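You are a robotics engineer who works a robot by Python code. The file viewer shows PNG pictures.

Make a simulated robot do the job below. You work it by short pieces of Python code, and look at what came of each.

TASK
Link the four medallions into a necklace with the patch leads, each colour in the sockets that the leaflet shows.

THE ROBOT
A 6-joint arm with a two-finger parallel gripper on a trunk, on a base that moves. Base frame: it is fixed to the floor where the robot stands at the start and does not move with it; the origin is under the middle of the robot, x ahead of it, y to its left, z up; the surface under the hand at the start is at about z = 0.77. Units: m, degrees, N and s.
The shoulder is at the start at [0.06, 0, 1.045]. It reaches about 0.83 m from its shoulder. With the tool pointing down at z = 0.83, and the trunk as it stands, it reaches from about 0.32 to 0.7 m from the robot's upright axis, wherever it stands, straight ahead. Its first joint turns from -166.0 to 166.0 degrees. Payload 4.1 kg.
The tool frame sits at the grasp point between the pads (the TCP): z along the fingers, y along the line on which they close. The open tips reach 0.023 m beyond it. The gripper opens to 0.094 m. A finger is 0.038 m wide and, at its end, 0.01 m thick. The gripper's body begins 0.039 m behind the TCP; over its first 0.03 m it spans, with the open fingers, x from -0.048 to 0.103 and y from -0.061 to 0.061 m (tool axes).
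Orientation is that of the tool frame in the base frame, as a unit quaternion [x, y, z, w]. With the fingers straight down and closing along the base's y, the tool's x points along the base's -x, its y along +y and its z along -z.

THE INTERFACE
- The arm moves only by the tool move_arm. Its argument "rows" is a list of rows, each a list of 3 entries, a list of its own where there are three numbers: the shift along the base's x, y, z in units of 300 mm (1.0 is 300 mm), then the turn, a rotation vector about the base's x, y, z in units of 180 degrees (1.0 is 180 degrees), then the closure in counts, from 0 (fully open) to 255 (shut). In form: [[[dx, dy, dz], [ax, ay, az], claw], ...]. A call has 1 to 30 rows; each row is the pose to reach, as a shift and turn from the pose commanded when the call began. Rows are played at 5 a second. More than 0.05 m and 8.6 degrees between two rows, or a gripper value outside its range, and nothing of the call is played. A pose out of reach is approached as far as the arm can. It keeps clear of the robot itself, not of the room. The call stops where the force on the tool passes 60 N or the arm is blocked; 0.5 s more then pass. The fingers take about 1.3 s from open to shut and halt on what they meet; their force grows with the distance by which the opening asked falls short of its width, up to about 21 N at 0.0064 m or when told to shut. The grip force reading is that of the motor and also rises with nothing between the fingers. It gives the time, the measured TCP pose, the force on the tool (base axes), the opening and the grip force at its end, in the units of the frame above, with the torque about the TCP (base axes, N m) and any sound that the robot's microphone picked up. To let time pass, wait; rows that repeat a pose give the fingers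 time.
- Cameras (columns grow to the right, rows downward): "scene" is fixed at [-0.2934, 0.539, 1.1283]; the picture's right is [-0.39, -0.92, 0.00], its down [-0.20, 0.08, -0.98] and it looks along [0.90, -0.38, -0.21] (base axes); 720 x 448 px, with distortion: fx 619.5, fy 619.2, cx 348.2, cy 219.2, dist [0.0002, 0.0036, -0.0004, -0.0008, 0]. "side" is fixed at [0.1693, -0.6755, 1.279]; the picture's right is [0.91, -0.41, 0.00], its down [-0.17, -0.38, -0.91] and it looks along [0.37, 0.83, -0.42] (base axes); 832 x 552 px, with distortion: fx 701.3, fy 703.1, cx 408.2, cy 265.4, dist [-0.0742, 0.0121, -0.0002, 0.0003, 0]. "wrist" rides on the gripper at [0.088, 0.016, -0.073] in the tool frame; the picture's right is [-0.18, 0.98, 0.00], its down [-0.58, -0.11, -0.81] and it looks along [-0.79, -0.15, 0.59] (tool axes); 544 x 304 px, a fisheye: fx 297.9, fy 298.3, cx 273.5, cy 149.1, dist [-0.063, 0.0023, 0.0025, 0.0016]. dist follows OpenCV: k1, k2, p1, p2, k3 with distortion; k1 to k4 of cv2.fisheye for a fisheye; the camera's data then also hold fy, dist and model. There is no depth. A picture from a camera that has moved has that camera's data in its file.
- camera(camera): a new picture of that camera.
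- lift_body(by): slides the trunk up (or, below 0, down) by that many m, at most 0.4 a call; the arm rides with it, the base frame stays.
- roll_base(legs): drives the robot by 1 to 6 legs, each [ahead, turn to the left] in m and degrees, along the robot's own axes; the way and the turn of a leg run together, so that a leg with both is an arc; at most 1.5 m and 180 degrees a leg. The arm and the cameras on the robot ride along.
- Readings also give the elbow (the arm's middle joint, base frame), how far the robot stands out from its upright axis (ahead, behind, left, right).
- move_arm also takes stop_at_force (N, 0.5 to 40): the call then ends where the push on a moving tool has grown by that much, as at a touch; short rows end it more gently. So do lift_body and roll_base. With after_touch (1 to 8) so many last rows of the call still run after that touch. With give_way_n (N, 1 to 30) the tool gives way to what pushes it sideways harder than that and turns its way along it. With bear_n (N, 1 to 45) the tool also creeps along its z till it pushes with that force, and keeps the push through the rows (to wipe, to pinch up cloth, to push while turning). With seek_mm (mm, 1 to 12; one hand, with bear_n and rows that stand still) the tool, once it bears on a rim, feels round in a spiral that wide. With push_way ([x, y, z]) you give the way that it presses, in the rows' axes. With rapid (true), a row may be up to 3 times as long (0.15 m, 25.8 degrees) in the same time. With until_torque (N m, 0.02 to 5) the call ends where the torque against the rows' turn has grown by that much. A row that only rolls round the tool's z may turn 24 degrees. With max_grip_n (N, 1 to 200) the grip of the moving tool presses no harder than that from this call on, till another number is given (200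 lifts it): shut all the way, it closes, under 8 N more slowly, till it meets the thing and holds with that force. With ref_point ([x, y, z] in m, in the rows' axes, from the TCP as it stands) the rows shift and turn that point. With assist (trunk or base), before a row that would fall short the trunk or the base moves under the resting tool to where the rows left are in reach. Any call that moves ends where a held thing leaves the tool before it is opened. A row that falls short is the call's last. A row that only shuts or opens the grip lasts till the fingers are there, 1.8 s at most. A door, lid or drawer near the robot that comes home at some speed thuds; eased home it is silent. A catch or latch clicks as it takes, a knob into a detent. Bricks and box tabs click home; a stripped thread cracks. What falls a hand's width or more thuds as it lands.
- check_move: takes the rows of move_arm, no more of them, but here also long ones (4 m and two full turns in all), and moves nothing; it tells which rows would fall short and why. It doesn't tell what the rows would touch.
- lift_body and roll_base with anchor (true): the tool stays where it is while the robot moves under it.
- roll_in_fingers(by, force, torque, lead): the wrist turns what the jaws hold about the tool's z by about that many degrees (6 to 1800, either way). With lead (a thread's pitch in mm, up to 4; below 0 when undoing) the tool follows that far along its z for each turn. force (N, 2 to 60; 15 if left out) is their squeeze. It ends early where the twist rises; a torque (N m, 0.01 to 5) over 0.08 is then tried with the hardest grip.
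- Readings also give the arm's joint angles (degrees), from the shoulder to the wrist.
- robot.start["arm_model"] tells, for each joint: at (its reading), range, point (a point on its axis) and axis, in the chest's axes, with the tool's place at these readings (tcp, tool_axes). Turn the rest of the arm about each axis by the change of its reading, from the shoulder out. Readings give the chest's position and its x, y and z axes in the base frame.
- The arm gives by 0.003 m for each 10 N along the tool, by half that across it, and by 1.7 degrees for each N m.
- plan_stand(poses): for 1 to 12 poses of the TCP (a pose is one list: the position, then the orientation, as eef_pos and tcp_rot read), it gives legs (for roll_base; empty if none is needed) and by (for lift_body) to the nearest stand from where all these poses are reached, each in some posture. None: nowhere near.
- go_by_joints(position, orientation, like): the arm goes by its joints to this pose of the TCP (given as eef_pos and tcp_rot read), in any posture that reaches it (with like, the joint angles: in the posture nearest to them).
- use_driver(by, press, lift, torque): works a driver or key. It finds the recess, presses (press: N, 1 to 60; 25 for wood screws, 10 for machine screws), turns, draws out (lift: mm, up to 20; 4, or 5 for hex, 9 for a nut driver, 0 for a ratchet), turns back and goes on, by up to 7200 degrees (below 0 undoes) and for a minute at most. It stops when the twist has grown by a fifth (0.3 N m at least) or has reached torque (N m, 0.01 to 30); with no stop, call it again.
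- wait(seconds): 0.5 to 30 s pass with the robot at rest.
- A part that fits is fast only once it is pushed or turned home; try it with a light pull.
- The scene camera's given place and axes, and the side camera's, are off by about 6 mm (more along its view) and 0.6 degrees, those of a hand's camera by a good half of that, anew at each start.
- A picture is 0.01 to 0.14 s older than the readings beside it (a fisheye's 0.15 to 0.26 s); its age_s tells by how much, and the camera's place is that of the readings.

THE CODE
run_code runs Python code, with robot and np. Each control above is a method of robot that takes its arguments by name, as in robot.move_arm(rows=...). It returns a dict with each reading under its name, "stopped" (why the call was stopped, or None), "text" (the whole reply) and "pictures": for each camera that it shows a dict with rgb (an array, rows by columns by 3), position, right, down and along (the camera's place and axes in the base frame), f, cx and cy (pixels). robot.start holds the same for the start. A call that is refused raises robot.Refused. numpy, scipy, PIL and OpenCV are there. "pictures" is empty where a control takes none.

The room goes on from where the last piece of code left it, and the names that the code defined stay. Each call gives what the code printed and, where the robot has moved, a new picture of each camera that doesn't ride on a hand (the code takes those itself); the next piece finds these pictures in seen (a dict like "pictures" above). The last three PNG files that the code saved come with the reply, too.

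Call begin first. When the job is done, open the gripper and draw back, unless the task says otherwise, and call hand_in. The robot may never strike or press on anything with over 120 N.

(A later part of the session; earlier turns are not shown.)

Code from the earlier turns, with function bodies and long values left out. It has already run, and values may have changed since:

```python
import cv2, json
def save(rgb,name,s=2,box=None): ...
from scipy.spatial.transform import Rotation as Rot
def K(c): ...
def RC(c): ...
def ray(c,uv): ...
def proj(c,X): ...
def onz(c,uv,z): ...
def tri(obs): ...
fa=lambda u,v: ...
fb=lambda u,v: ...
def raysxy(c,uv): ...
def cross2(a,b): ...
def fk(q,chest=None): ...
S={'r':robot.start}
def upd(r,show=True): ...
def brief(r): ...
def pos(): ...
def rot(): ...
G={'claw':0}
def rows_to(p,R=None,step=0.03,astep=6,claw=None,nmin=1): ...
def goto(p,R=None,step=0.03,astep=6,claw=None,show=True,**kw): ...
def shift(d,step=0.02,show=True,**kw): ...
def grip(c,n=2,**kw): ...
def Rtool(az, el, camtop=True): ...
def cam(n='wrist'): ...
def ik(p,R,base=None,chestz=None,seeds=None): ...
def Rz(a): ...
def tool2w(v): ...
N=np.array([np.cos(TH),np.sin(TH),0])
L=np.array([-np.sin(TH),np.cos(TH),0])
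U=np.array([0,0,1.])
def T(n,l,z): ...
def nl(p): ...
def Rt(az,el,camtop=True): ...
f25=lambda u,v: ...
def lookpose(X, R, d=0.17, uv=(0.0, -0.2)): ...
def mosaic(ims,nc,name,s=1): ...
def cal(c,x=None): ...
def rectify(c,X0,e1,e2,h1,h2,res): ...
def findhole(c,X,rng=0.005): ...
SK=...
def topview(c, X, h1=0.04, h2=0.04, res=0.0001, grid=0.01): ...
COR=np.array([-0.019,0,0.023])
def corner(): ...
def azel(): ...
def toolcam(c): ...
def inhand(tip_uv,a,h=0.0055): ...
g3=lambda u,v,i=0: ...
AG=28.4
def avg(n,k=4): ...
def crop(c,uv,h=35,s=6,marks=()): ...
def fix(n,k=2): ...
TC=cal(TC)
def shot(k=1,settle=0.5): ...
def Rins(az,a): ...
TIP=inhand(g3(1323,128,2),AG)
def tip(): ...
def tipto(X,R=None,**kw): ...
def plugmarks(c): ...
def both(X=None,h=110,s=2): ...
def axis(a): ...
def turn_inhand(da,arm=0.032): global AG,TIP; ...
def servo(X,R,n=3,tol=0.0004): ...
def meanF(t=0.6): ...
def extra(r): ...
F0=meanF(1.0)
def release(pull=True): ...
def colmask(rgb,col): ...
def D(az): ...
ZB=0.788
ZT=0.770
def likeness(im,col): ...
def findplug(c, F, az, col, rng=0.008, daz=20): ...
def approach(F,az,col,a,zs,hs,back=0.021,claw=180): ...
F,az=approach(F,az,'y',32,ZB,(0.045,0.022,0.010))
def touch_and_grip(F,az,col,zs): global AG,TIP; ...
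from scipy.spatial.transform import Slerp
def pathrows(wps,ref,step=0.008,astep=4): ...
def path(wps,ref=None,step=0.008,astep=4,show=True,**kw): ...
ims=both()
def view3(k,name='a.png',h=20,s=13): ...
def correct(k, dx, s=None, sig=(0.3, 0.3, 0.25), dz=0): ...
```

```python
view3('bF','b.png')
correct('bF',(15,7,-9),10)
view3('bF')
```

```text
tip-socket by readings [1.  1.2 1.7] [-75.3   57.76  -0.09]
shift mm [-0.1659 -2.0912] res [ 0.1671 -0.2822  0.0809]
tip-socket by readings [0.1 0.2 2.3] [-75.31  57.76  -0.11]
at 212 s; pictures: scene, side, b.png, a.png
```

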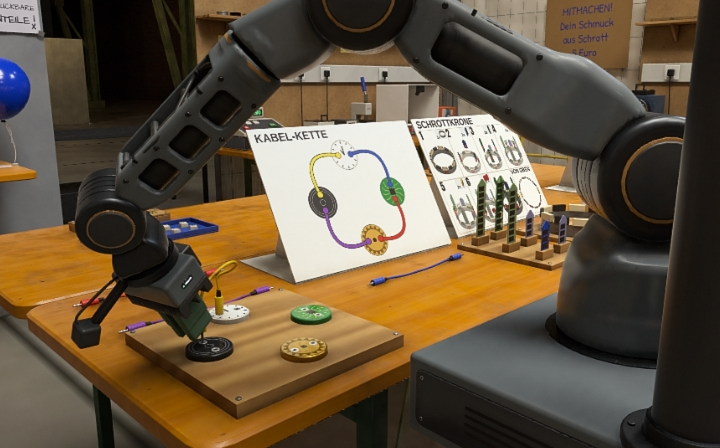

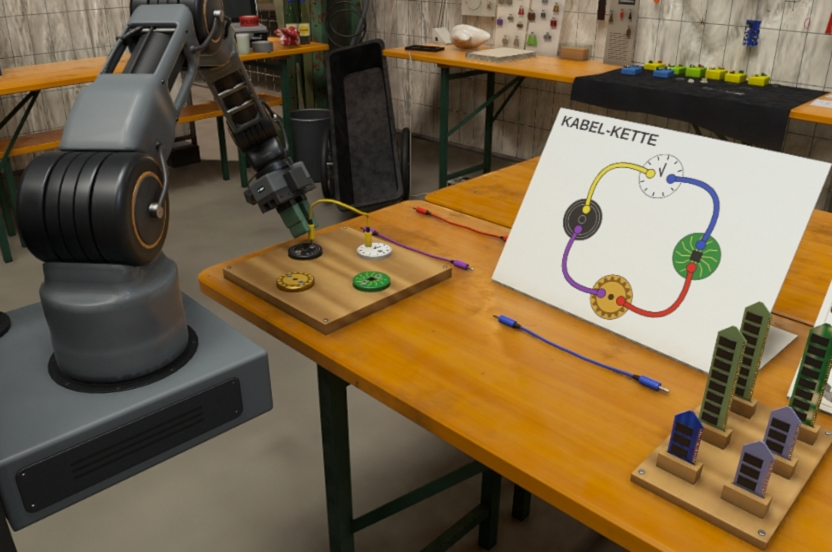

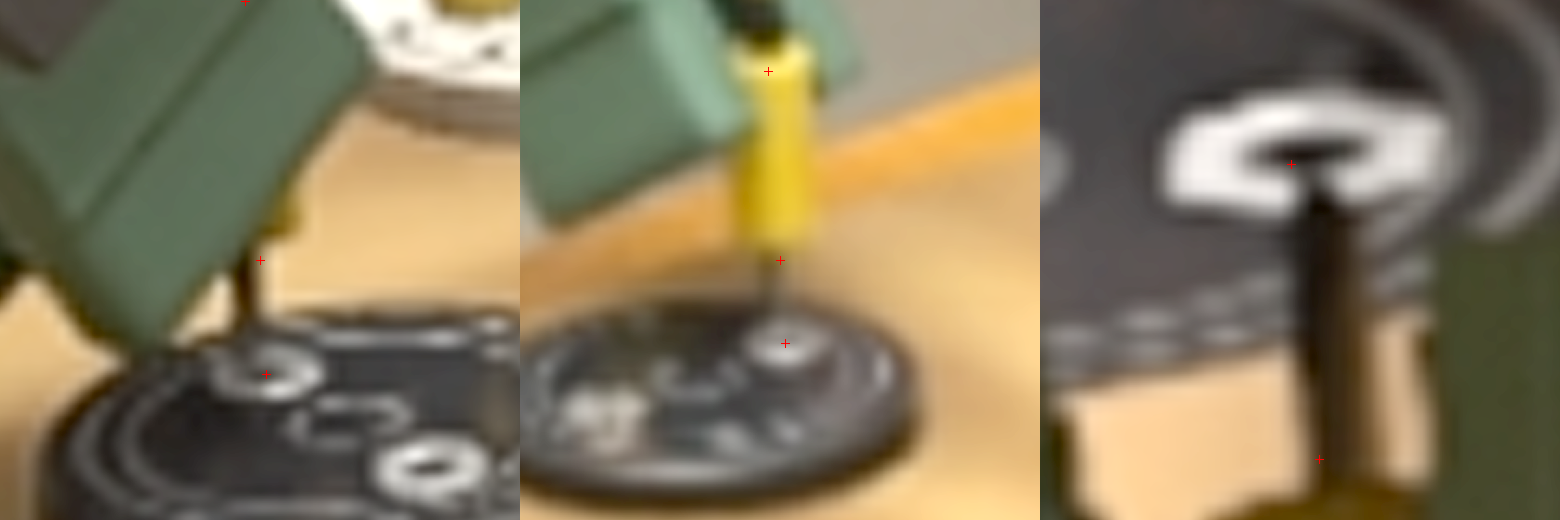

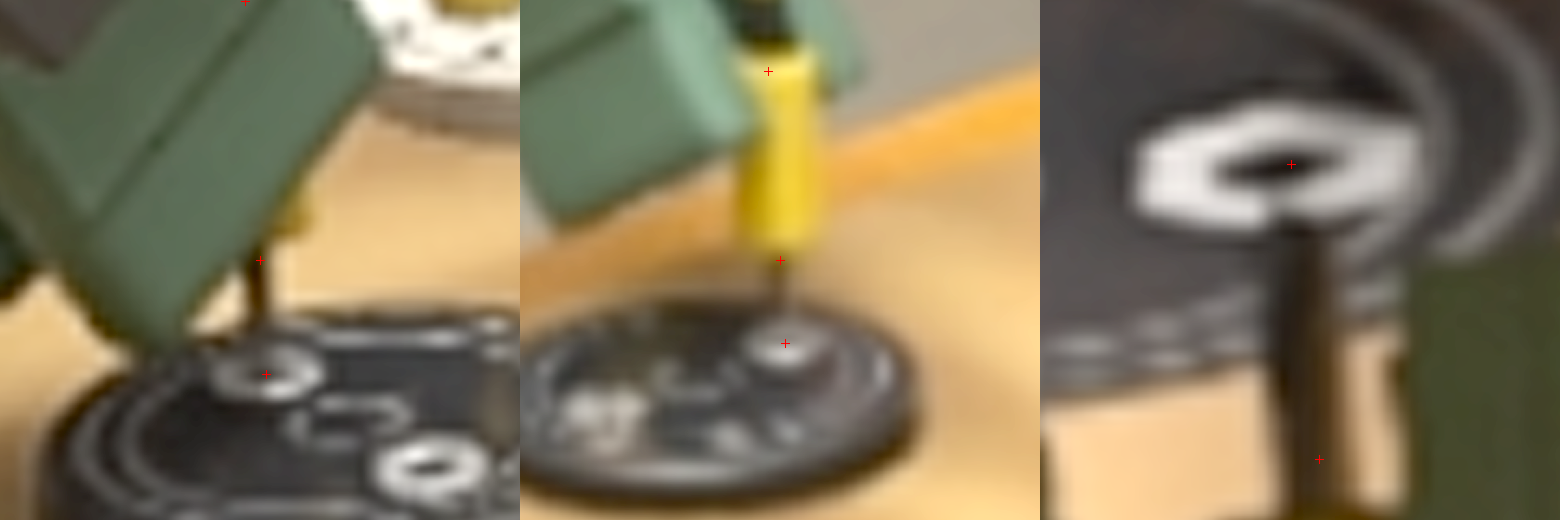

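```python
correct('bF',(3,2,-10))
def insert(k,nmax=20,lim=17):
    global F0
    F0=meanF(1.0);z0=(tip()-SK[k])[2]*1000;snap=False
    for i in range(nmax):
        r=shift([0,0,-0.0013],step=0.00065,show=False)
        F=meanF()-F0;e=extra(r)+extra(S['r']);d=(tip()-SK[k])[2]*1000
        print(i,'cmd %.1f'%(z0-1.3*(i+1)),'z %.1f'%d,np.round(nl(F),1),e)
        if any('snap' in x or 'click' in x for x in e): snap=True;break
        if np.linalg.norm(F)>lim or e or np.linalg.norm(F[:2])>5 or (F[2]>3.5 and d>-2.0) or d<-16: break
    return snap
ok=insert('bF');print(ok)
view3('bF')
```

```text
shift mm [-0.3112 -0.3225] res [ 0.3891 -0.6469  0.1859]
0 cmd 2.6 z 0.2 [0.  0.2 0.3] []
1 cmd 1.3 z -0.2 [ 0.4 -0.  -0.2] []
2 cmd 0.0 z -0.9 [ 0.2 -0.   0.4] []
3 cmd -1.3 z -2.6 [2.4 1.1 1.7] []
4 cmd -2.6 z -1.7 [2.8 1.4 2.6] []
5 cmd -3.9 z -3.1 [1.3 2.4 3.7] []
6 cmd -5.2 z -5.1 [0.8 0.6 3.2] []
7 cmd -6.5 z -5.4 [2.5 1.5 2.6] []
8 cmd -7.8 z -5.9 [2.3 1.3 4.5] []
9 cmd -9.1 z -6.8 [ 0.5 -0.6  6.9] []
10 cmd -10.4 z -7.1 [0.2 1.8 7.7] []
11 cmd -11.7 z -8.1 [-1.1  0.5  9.9] []
12 cmd -13.0 z -8.4 [ 1.5  1.  11. ] []
13 cmd -14.3 z -9.3 [0.6 0.3 9.2] []
14 cmd -15.6 z -10.4 [ 0.2 -0.9 11.3] []
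15 cmd -16.9 z -10.5 [-1.2 -0.4 15. ] ['heard: snap']
True
tip-socket by readings [ -0.8  -0.4 -11.9] [-75.41  57.33  -0.17]
at 232 s; pictures: scene, side, a.png
```

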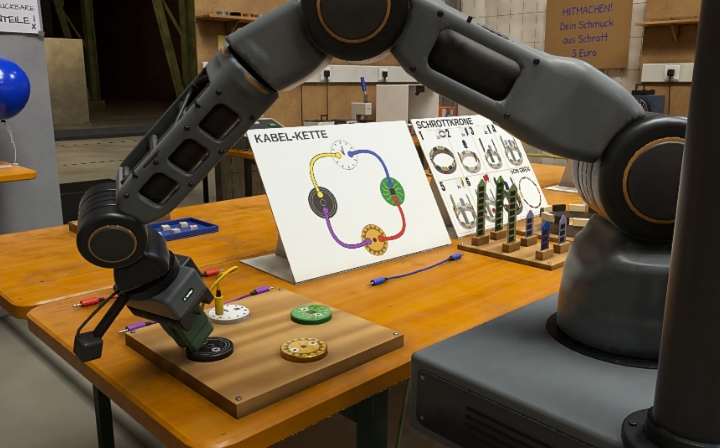

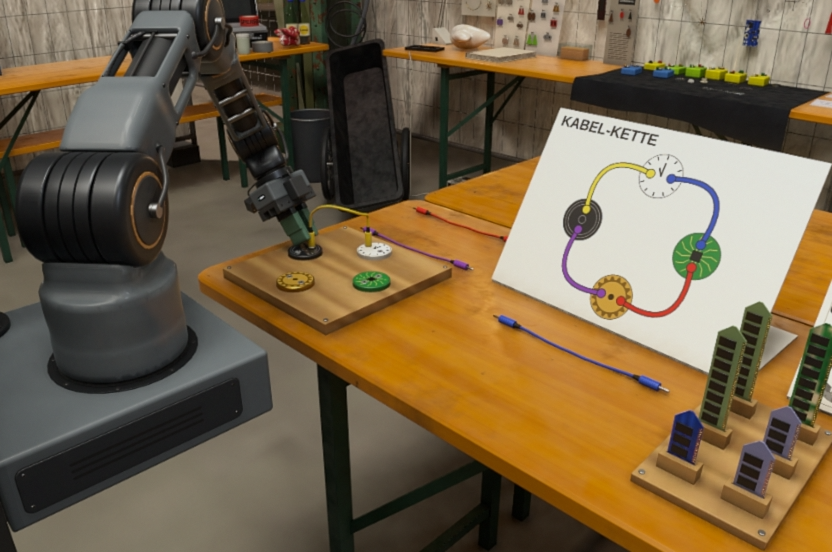

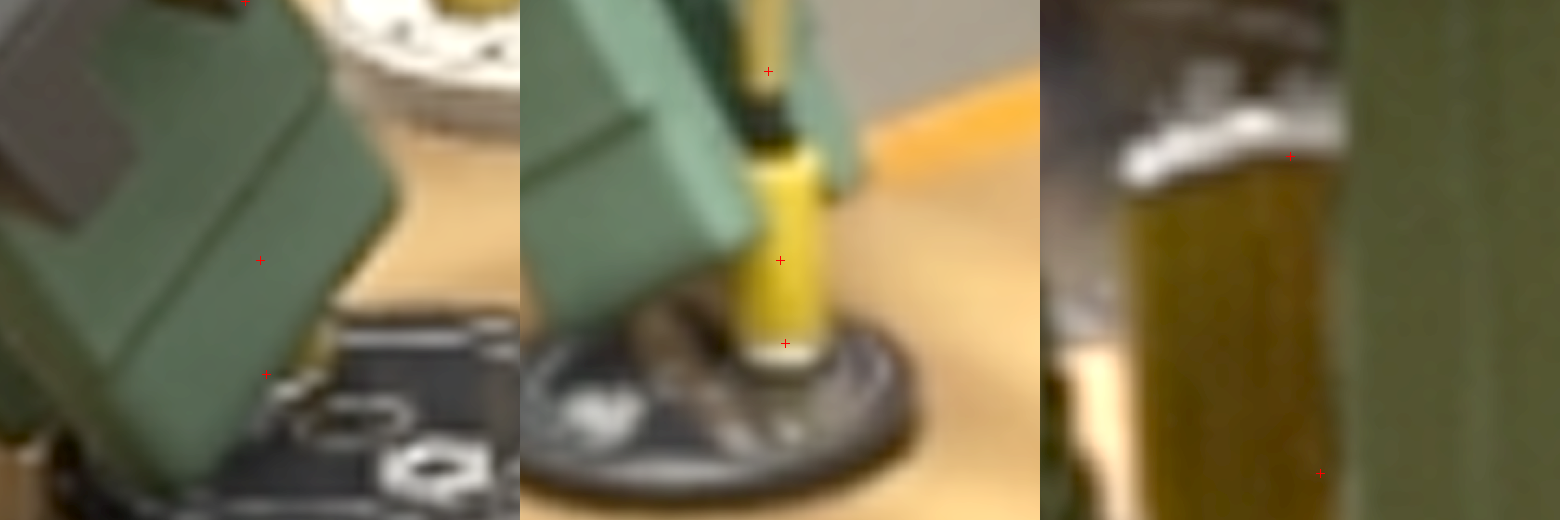

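```python
def release(claw=195,up=0.06):
    for i in range(10):
        shift([0,0,0.001],step=0.001,show=False);F=meanF()-F0
        print(np.round(nl(F),1),extra(S['r']),end=' ')
        if F[2]<1.8: break
    grip(claw,2)
    R=rot()
    shift(-R[:,2]*0.03,step=0.008,show=False,stop_at_force=4)
    shift(U*up,step=0.015)
release()
def overview(name='a.png',X=None):
    a,b=fix('scene'),fix('side');X=T(0.58,0.15,0.82) if X is None else X
    mosaic([crop(c,proj(c,X),100,4) for c in (a,b)],2,name)
overview()
```

```text
[-0.2  1.2 12.4] [] [0.3 1.7 9.7] [] [-1.2  0.9  8.2] [] [ 0.5 -0.1  6. ] [] [ 1.2 -0.7  3.5] [] [ 0.9 -0.4  3.8] [] [ 0.4  0.2 -0.8] [] t 240.0 pos [0.4588, 0.4443, 0.8257] F [-0.2, -0.8, 0.0] T [0.02, 0.02, -0.02] w 0.022 gf 0.1 q [-42.2, 54.3, 0.0, 81.3, -31.8, 64.2, 136.1] stop None
   > mean force: [0.19, -0.1, -0.25]
   > joints allow a turn about the tool's z of: [30.0, -300.0]
t 242.8 pos [0.4503, 0.4582, 0.9119] F [0.7, -0.1, 0.4] T [0.0, 0.0, 0.01] w 0.022 gf 0.0 q [-43.7, 45.9, 0.0, 80.0, -29.3, 73.1, 131.9] stop None
   > joints allow a turn about the tool's z of: [40.0, -300.0]
at 243 s; pictures: scene, side, a.png
```

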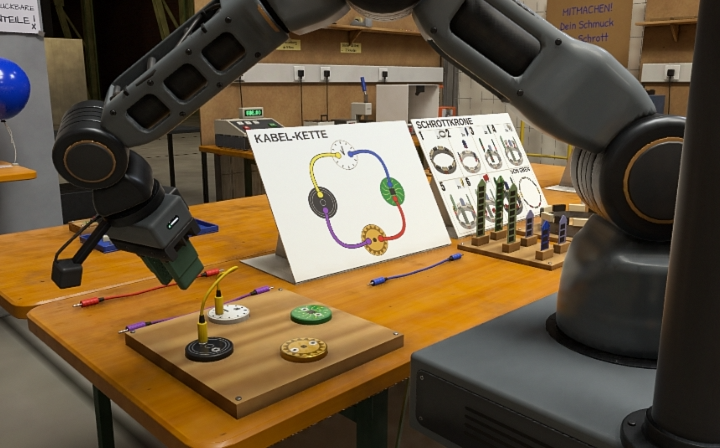

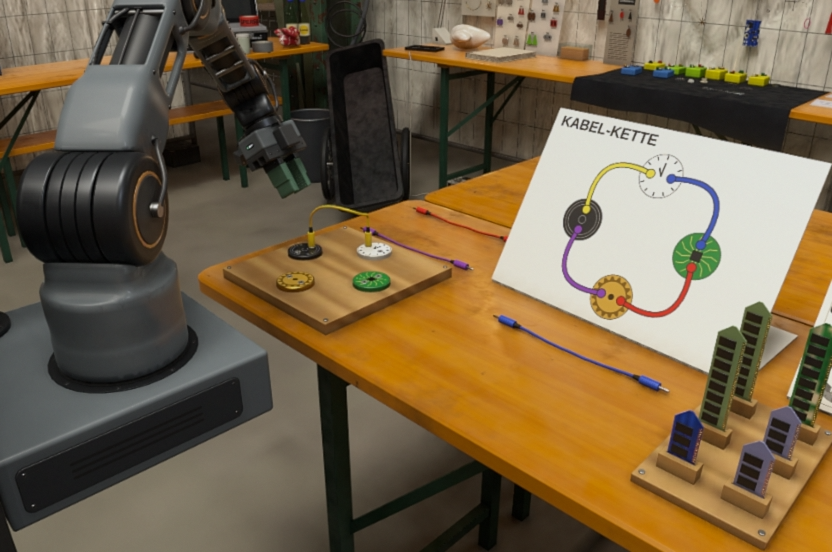

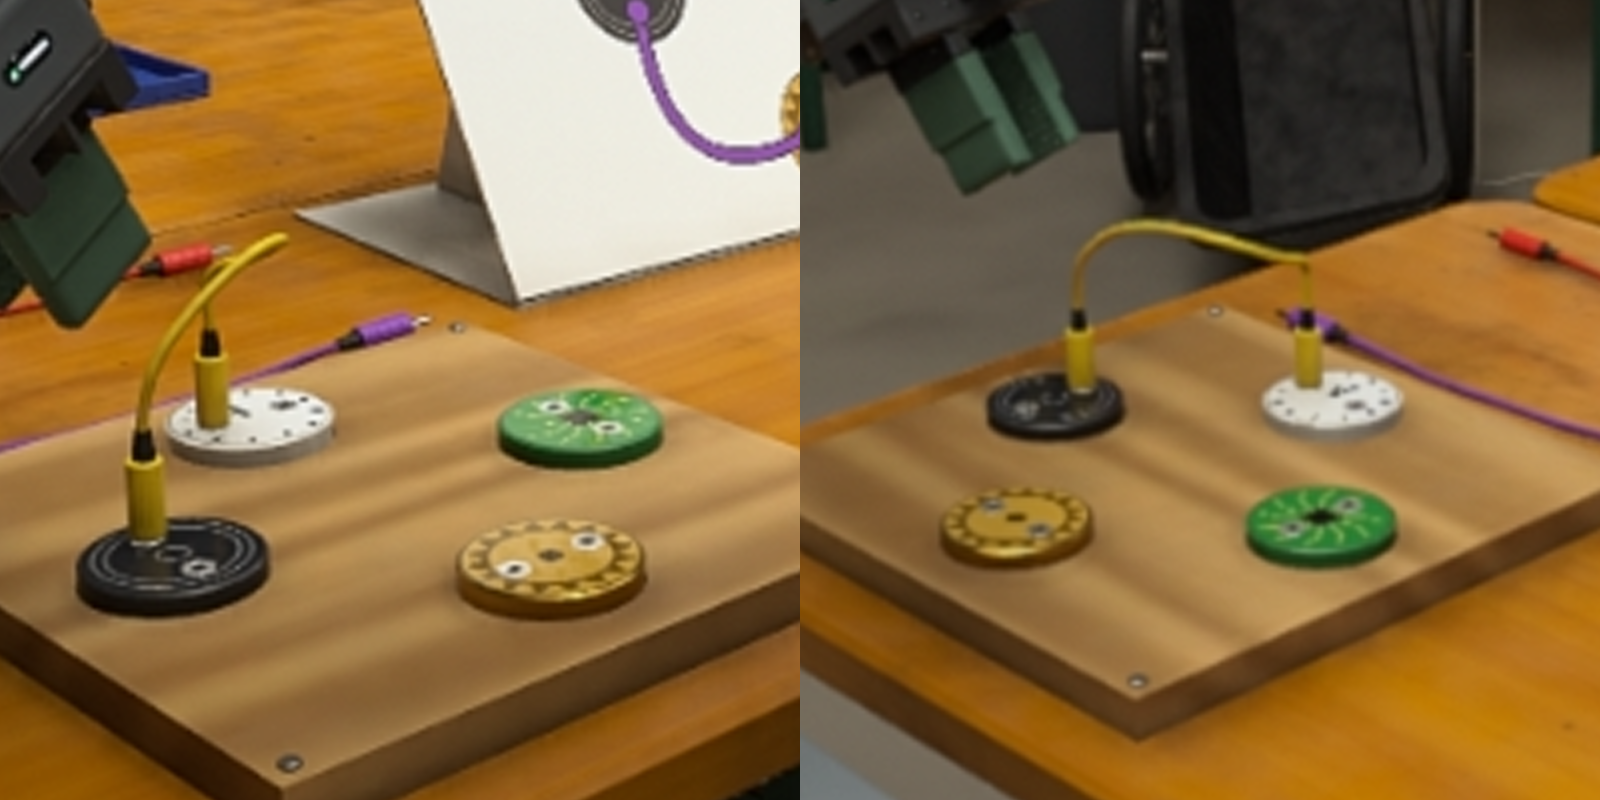

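```python
goto(T(0.62,0.24,0.97),Rins(285,10),claw=0,show=False)
R=Rt(-10,100,False)
goto(T(0.66,0.15,0.96),R);w=shot(2)
save(w['rgb'],'a.png',2)
mosaic([topview(w,T(0.77,0.16,ZT+0.0055),0.2,0.14,0.00025,0.02)],1,'b.png')
for nm,X,az in [('L',T(0.74,0.26,ZT),90),('R',T(0.748,0.04,ZT),-90)]:
    Rp=Rt(az,32);print(nm,ik(X-Rp@COR,Rp))
print(S['r']['chest position'])
```

```text
t 247.1 pos [0.5718, 0.3622, 0.9588] F [0.0, 0.0, -0.1] T [-0.03, 0.02, 0.0] w 0.094 gf 0.1 q [-15.6, 41.2, 0.0, 75.0, 4.6, 72.8, 23.7] stop None
   > joints allow a turn about the tool's z of: [140.0, -190.0]
L [array([ -10.3,   75.3,    0. ,   55. , -110.3,  -63. , -122.6]), array([-10.3,  75.3,   0. ,  55. ,  69.7,  63. ,  57.4])]
R [array([-19.2,  85. ,   0. ,  35.2, -53.5,  88.3, -55. ]), array([-19.2,  85. ,   0. ,  35.1, 126.5, -88.3, 125. ])]
[0.092, 0.0323, 1.0384]
at 248 s; pictures: scene, side, a.png, b.png
```

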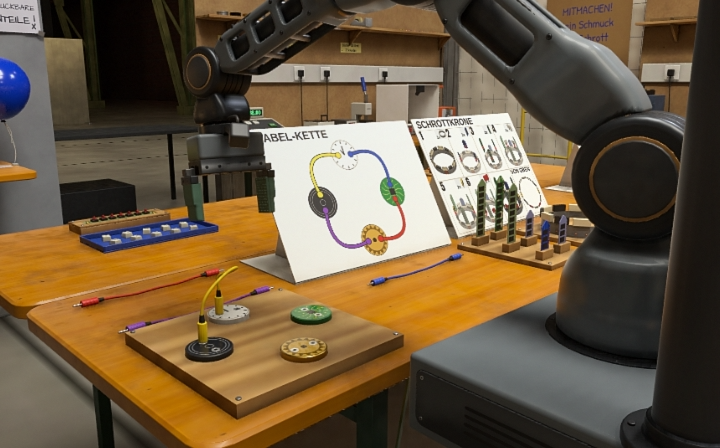

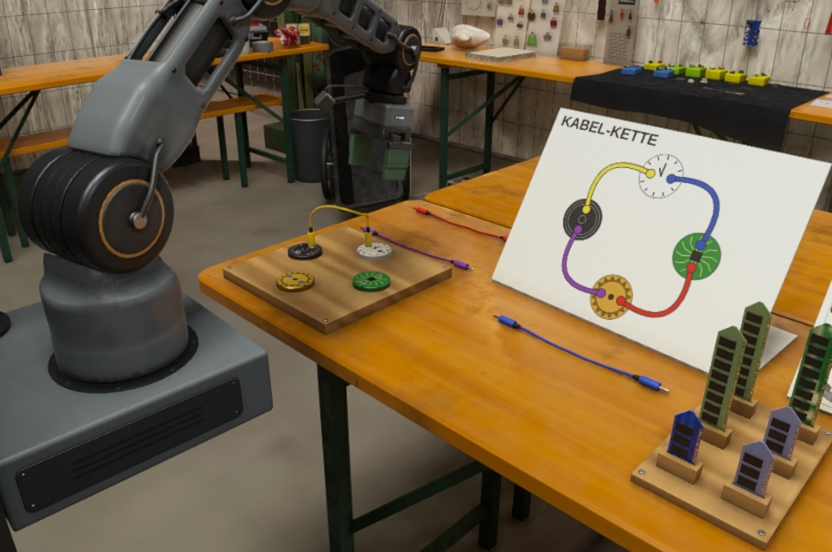

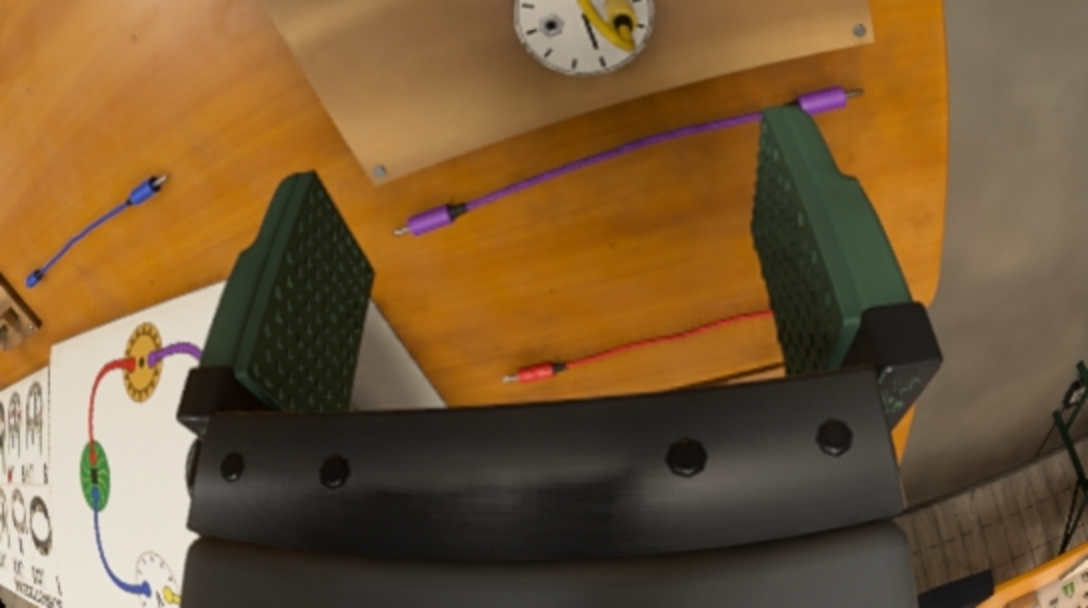

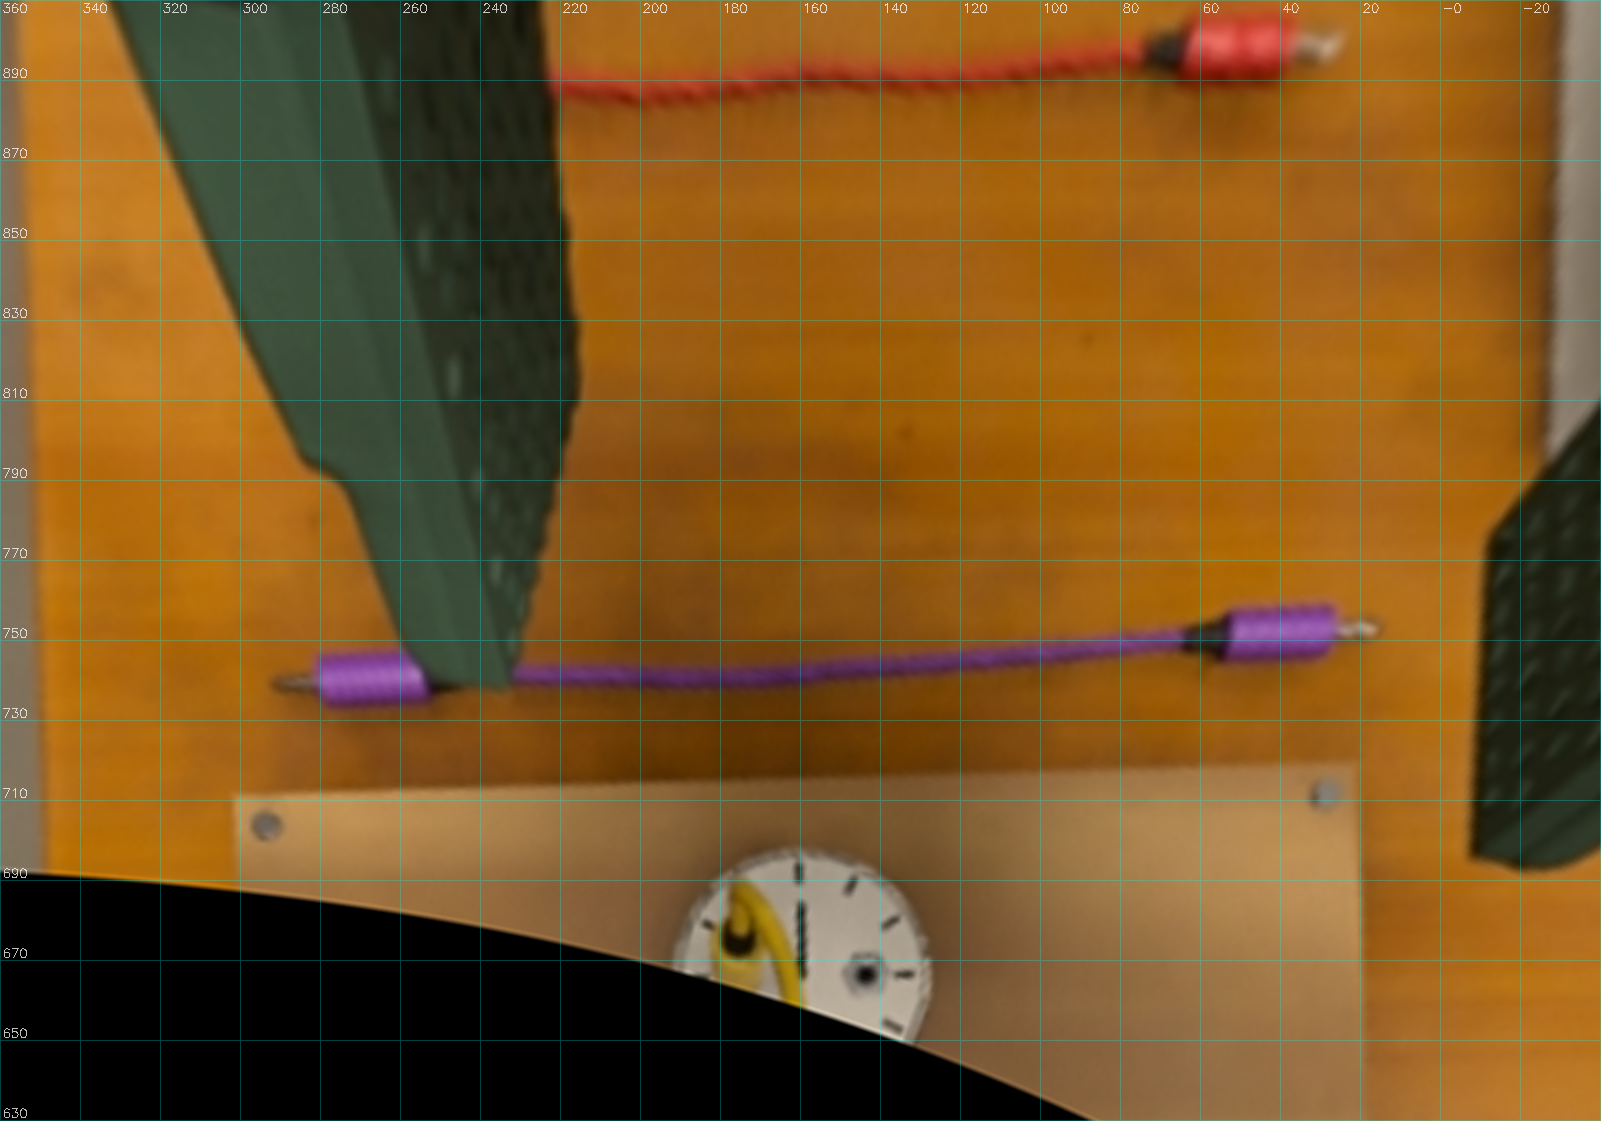

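```python
Z3=np.zeros(3)
F=T(0.7393,0.281,ZT+0.0055);az=92
Rp=Rt(az,33)
path([(T(0.68,0.20,0.96),Rt(-88,100,False)),(T(0.74,0.255,0.93),Rp)],Z3,step=0.02,astep=6)
w=shot(2);F,az,im=findplug(w,F,az,'p')
F,az=approach(F,az,'p',33,ZT,(0.08,0.045,0.022),claw=185)
overview('c.png',T(0.7,0.18,0.82))
```

```text
t 252.4 pos [0.612, 0.4865, 0.9321] F [-1.0, 0.2, 0.2] T [0.0, -0.03, -0.01] w 0.094 gf 0.0 q [-10.8, 59.7, 0.0, 60.3, 63.4, 67.8, 68.0] stop None
   > joints allow a turn about the tool's z of: [100.0, -240.0]
plug front [0.7409 0.2813 0.7755] az 93.0 score 0.89
plug front [0.7415 0.2795 0.7755] az 93.0 score 0.89
  corner behind front 19.2, lateral -0.4, height 78.2 [92.93 32.71 -0.01]
plug front [0.7402 0.2816 0.7755] az 93.0 score 0.92
  corner behind front 21.4, lateral 0.5, height 44.9 [93.2  33.07 -0.32]
plug front [0.7398 0.282  0.7755] az 93.0 score 0.92
  corner behind front 22.0, lateral -0.0, height 22.7 [92.92 32.99  0.11]
at 260 s; pictures: scene, side, a.png, c.png
```

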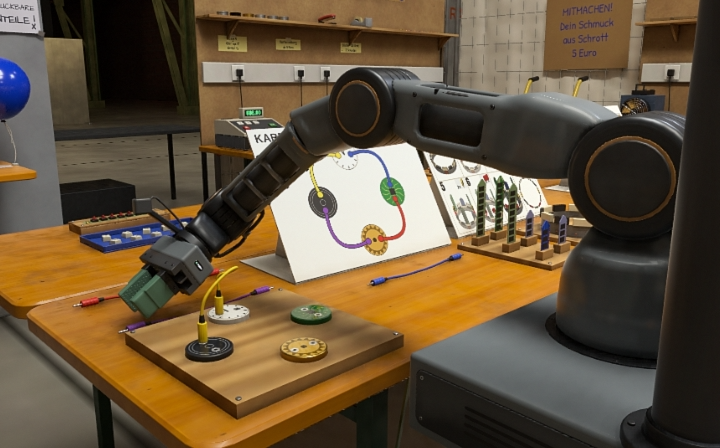

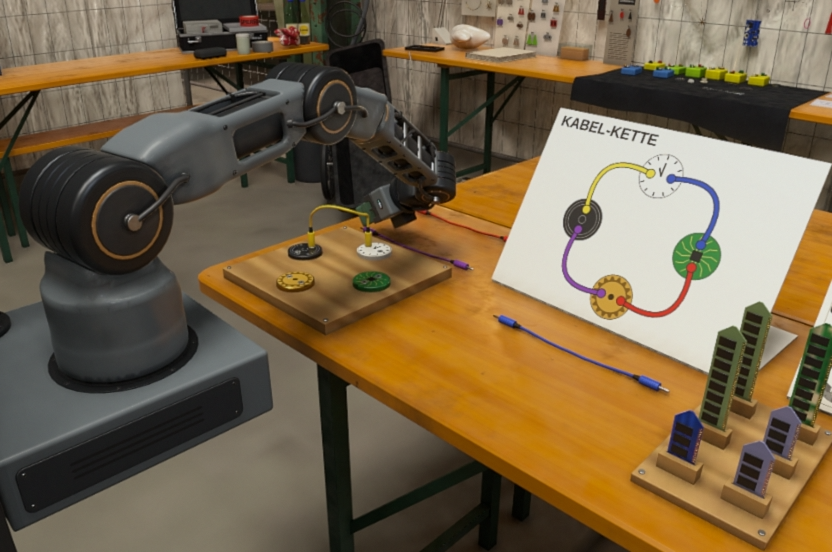

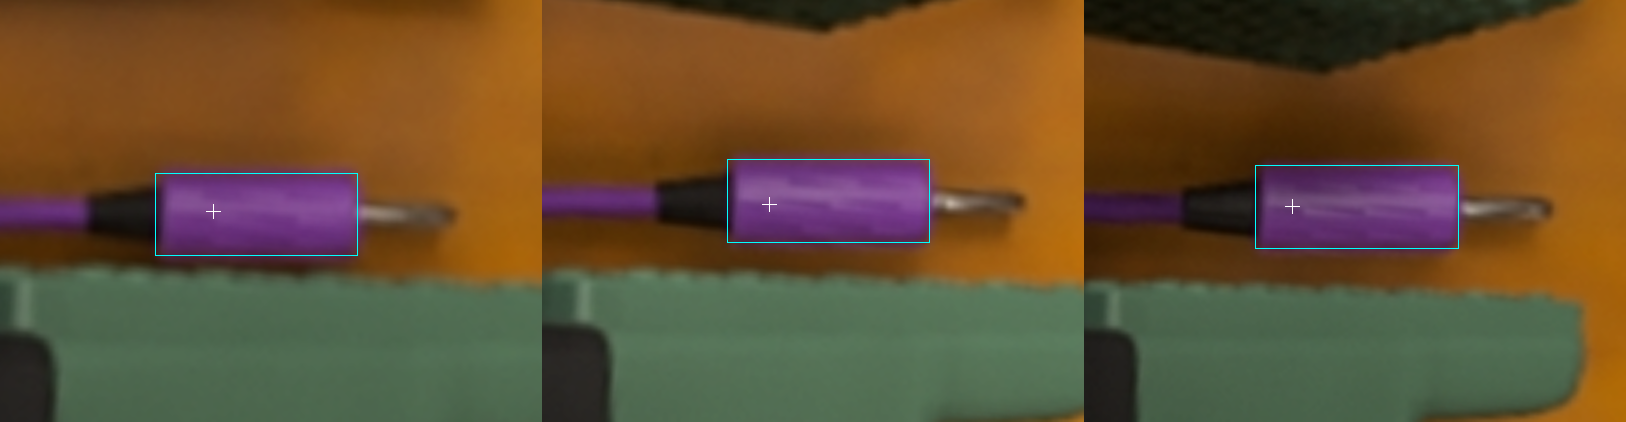

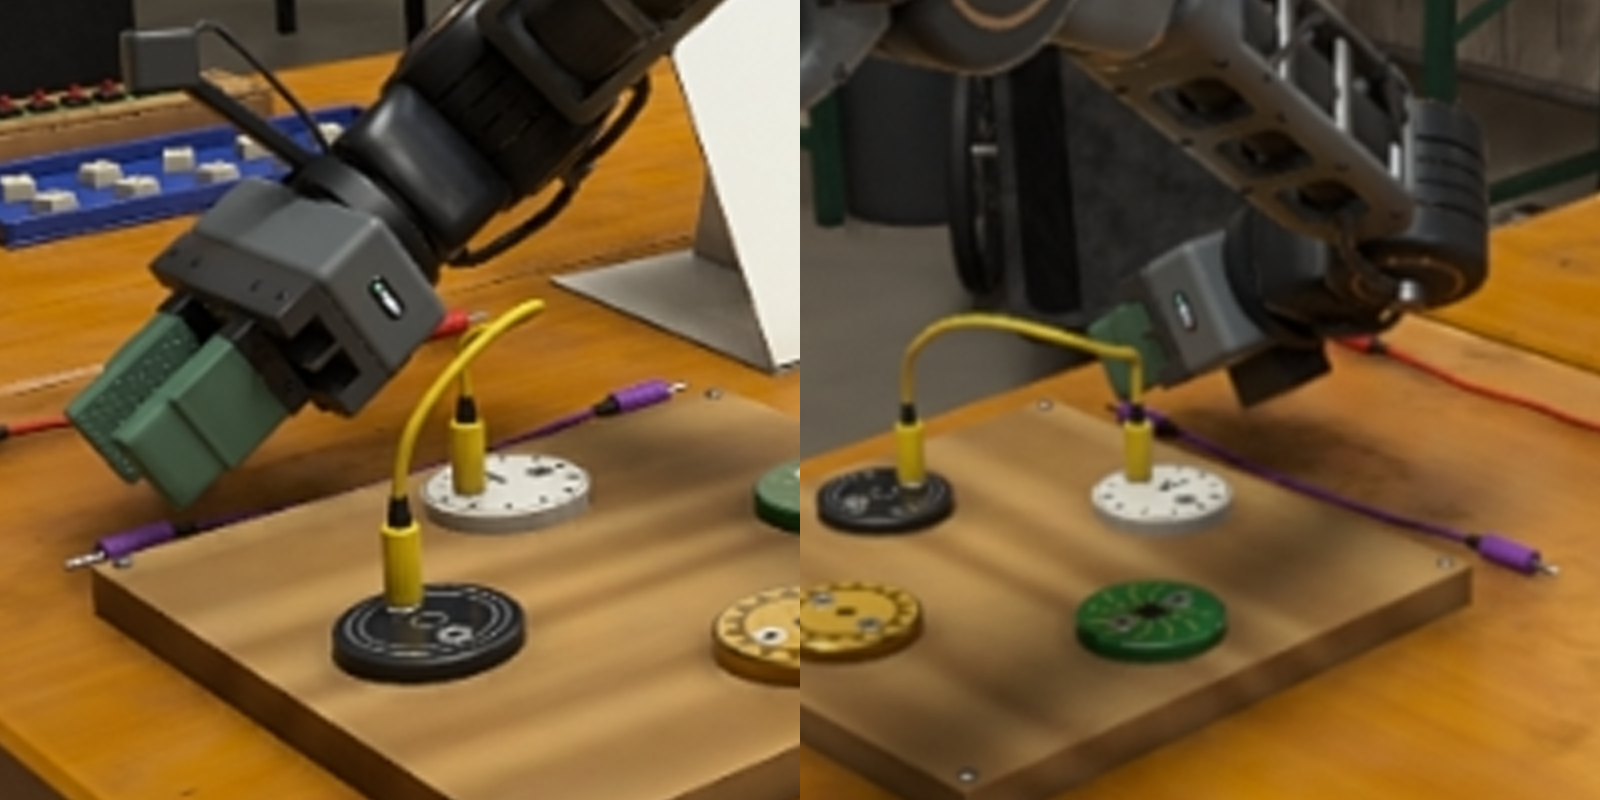

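```python
F,az=approach(F,az,'p',33,ZT,(0.010,),claw=185)
print(touch_and_grip(F,az,'p',ZT))
```

```text
plug front [0.7412 0.2817 0.7755] az 93.0 score 0.93
  corner behind front 21.4, lateral -0.0, height 8.7 [92.95 32.98  0.07]
touch corner h -0.7
plug front [0.7399 0.2812 0.7755] az 92.0 score 0.91
  corner behind front 20.7, lateral 0.5 [93.02 32.94 -0.  ]
t 267.2 pos [0.6137, 0.4869, 0.7982] F [0.1, 0.1, -0.6] T [0.01, -0.01, 0.0] w 0.0108 gf 21.0 q [-10.5, 77.1, 0.0, 50.8, 66.3, 65.4, 59.4] stop None
   > mean force: [-0.16, -0.12, 0.16]
   > joints allow a turn about the tool's z of: [110.0, -230.0]
TIP [0.0034 0.     0.0474] 32.94 width 0.0108
True
at 269 s; pictures: scene, side, a.png
```

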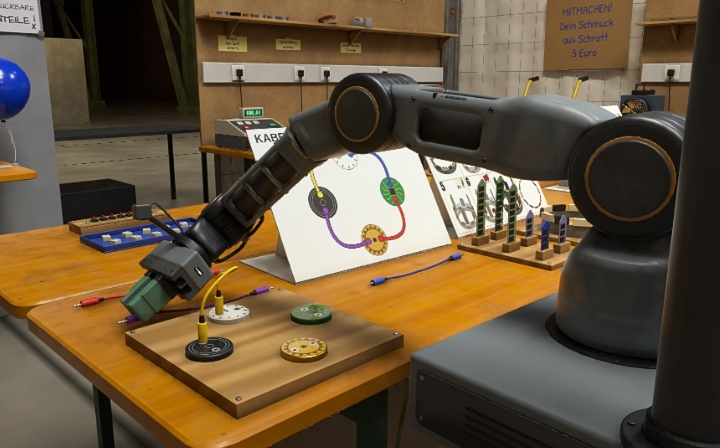

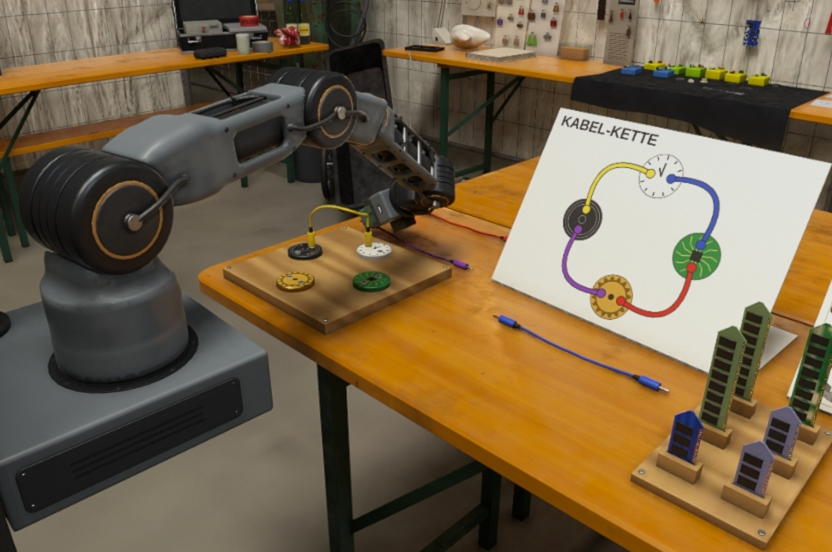

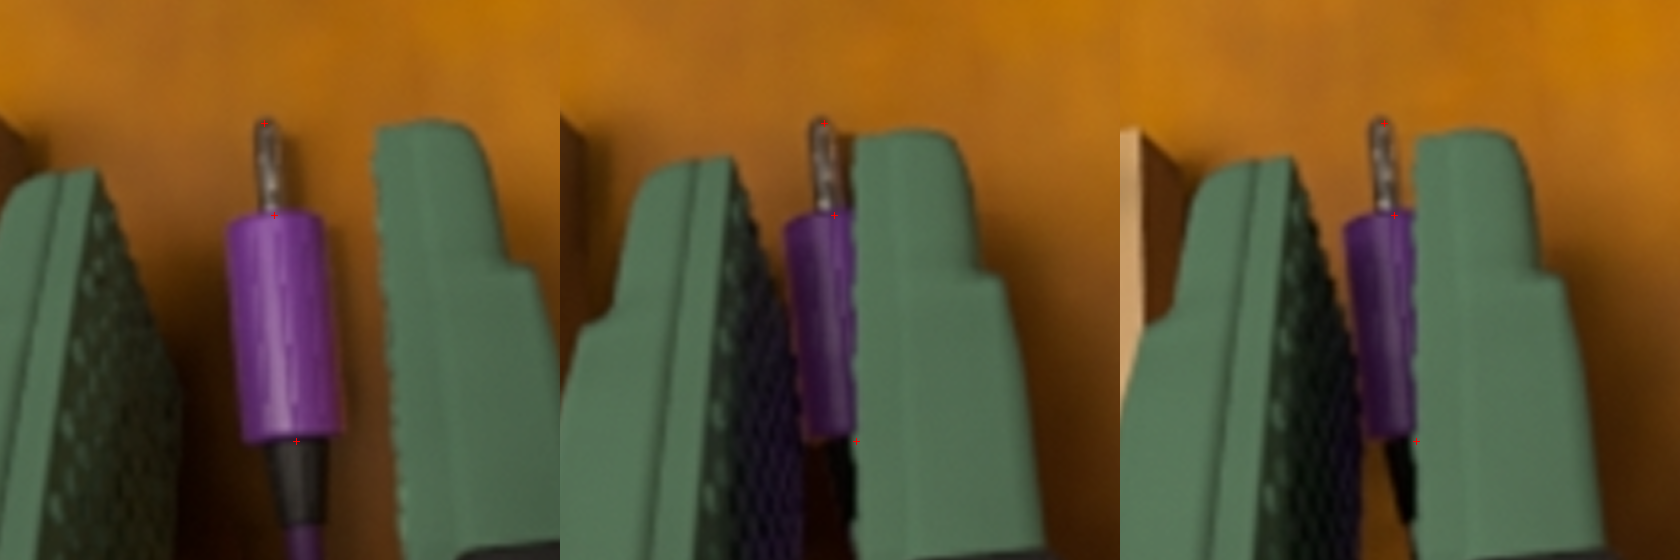

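```python
r=path([(T(0.745,0.27,0.88),Rt(93,36)),(T(0.745,0.22,0.98),Rt(93,50)),(T(0.72,0.17,1.02),Rt(93,70))],step=0.012,astep=3)
ims=both(T(0.7,0.15,0.88),130,2)
if r is not None:
    r=path([(T(0.62,0.12,1.02),Rt(100,95)),(T(0.53,0.12,1.0),Rins(290,AG))],step=0.008,astep=3)
    upd(robot.wait(seconds=4),False)
    ims+=both(T(0.55,0.1,0.88),130,2)
mosaic(ims,2,'a.png')
```

```text
t 274.7 pos [0.6282, 0.3832, 1.0673] F [0.8, 0.2, 0.0] T [0.02, -0.02, 0.03] w 0.0108 gf 21.5 q [-9.6, 41.8, 0.0, 56.6, 20.0, 79.9, 93.0] stop None
   > joints allow a turn about the tool's z of: [80.0, -260.0]
t 280.5 pos [0.4452, 0.3098, 1.0402] F [-0.9, 0.1, -0.5] T [0.0, 0.01, 0.01] w 0.0109 gf 21.0 q [-35.5, 12.1, 0.0, 109.7, -33.5, 71.1, 119.8] stop None
   > joints allow a turn about the tool's z of: [50.0, -290.0]
at 284 s; pictures: scene, side, a.png
```

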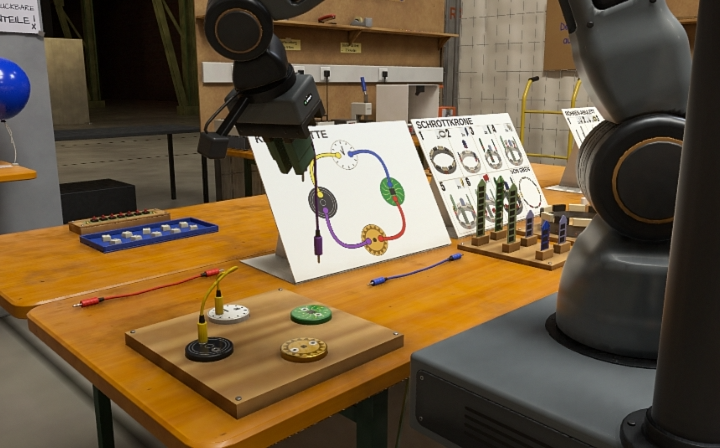

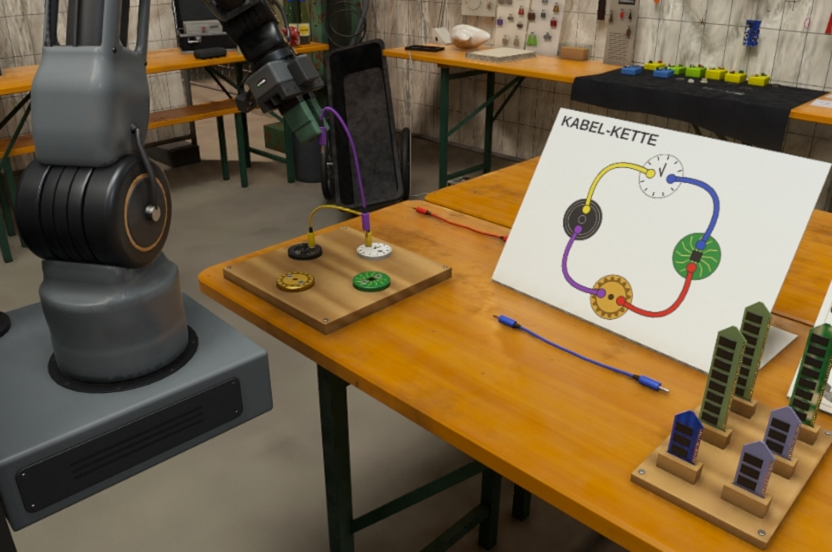

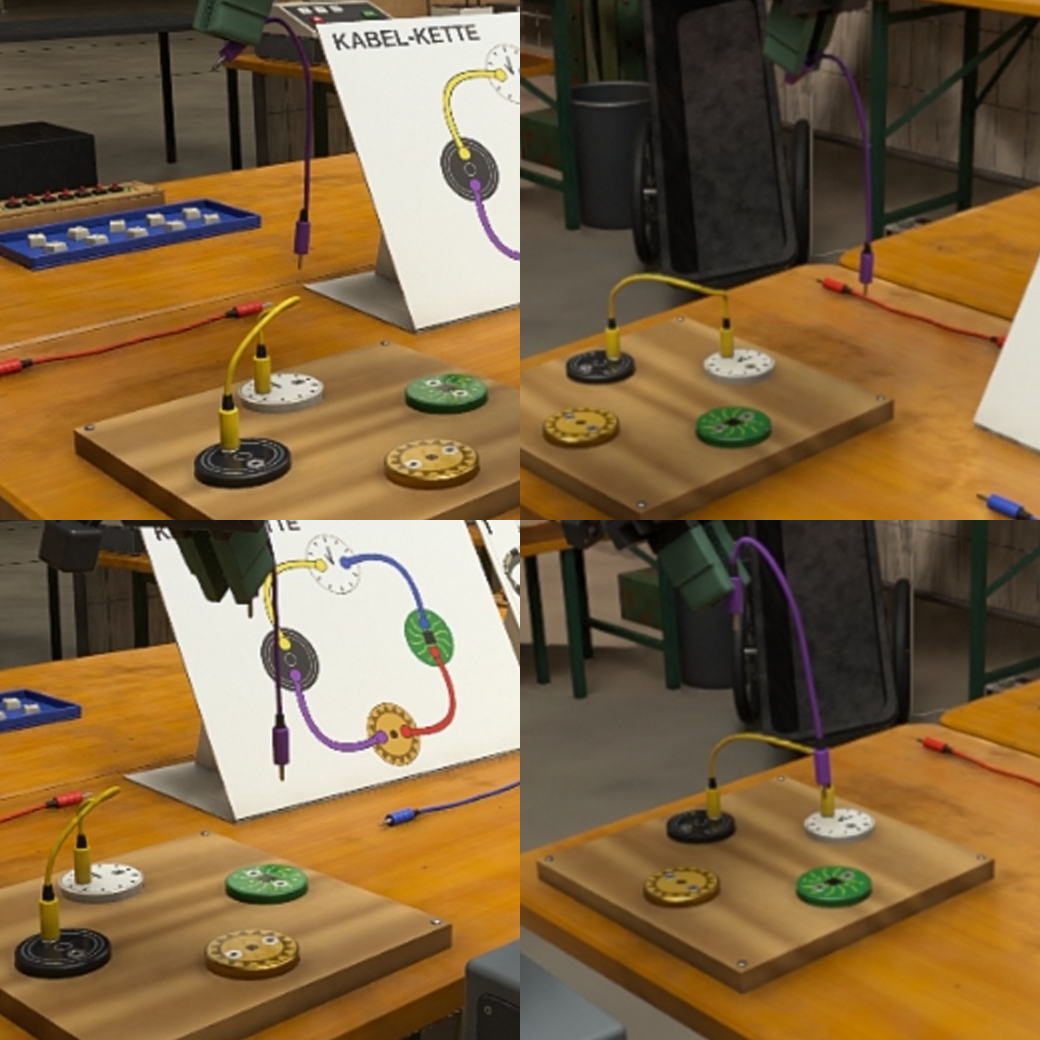

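```python
a,b=fix('scene',1),fix('side',1)
print(nl(tri([(a,(319,263)),(b,(368,238))])[0]-tip()))
ims=[]
path([(T(0.512,0.116,0.935),Rins(290,AG))],step=0.006,show=False);upd(robot.wait(seconds=3),False)
for q in [(0.512,0.116,0.912),(0.495,0.165,0.885),(0.48,0.205,0.855),(0.478,0.22,0.83)]:
    path([(T(*q),Rins(290,AG))],step=0.006,show=False);ims+=both(T(0.53,0.14,0.83),100,2)
mosaic(ims[0::2]+ims[1::2],4,'b.png')
```

```text
[ 0.0365 -0.0554 -0.13  ]
at 297 s; pictures: scene, side, b.png
```

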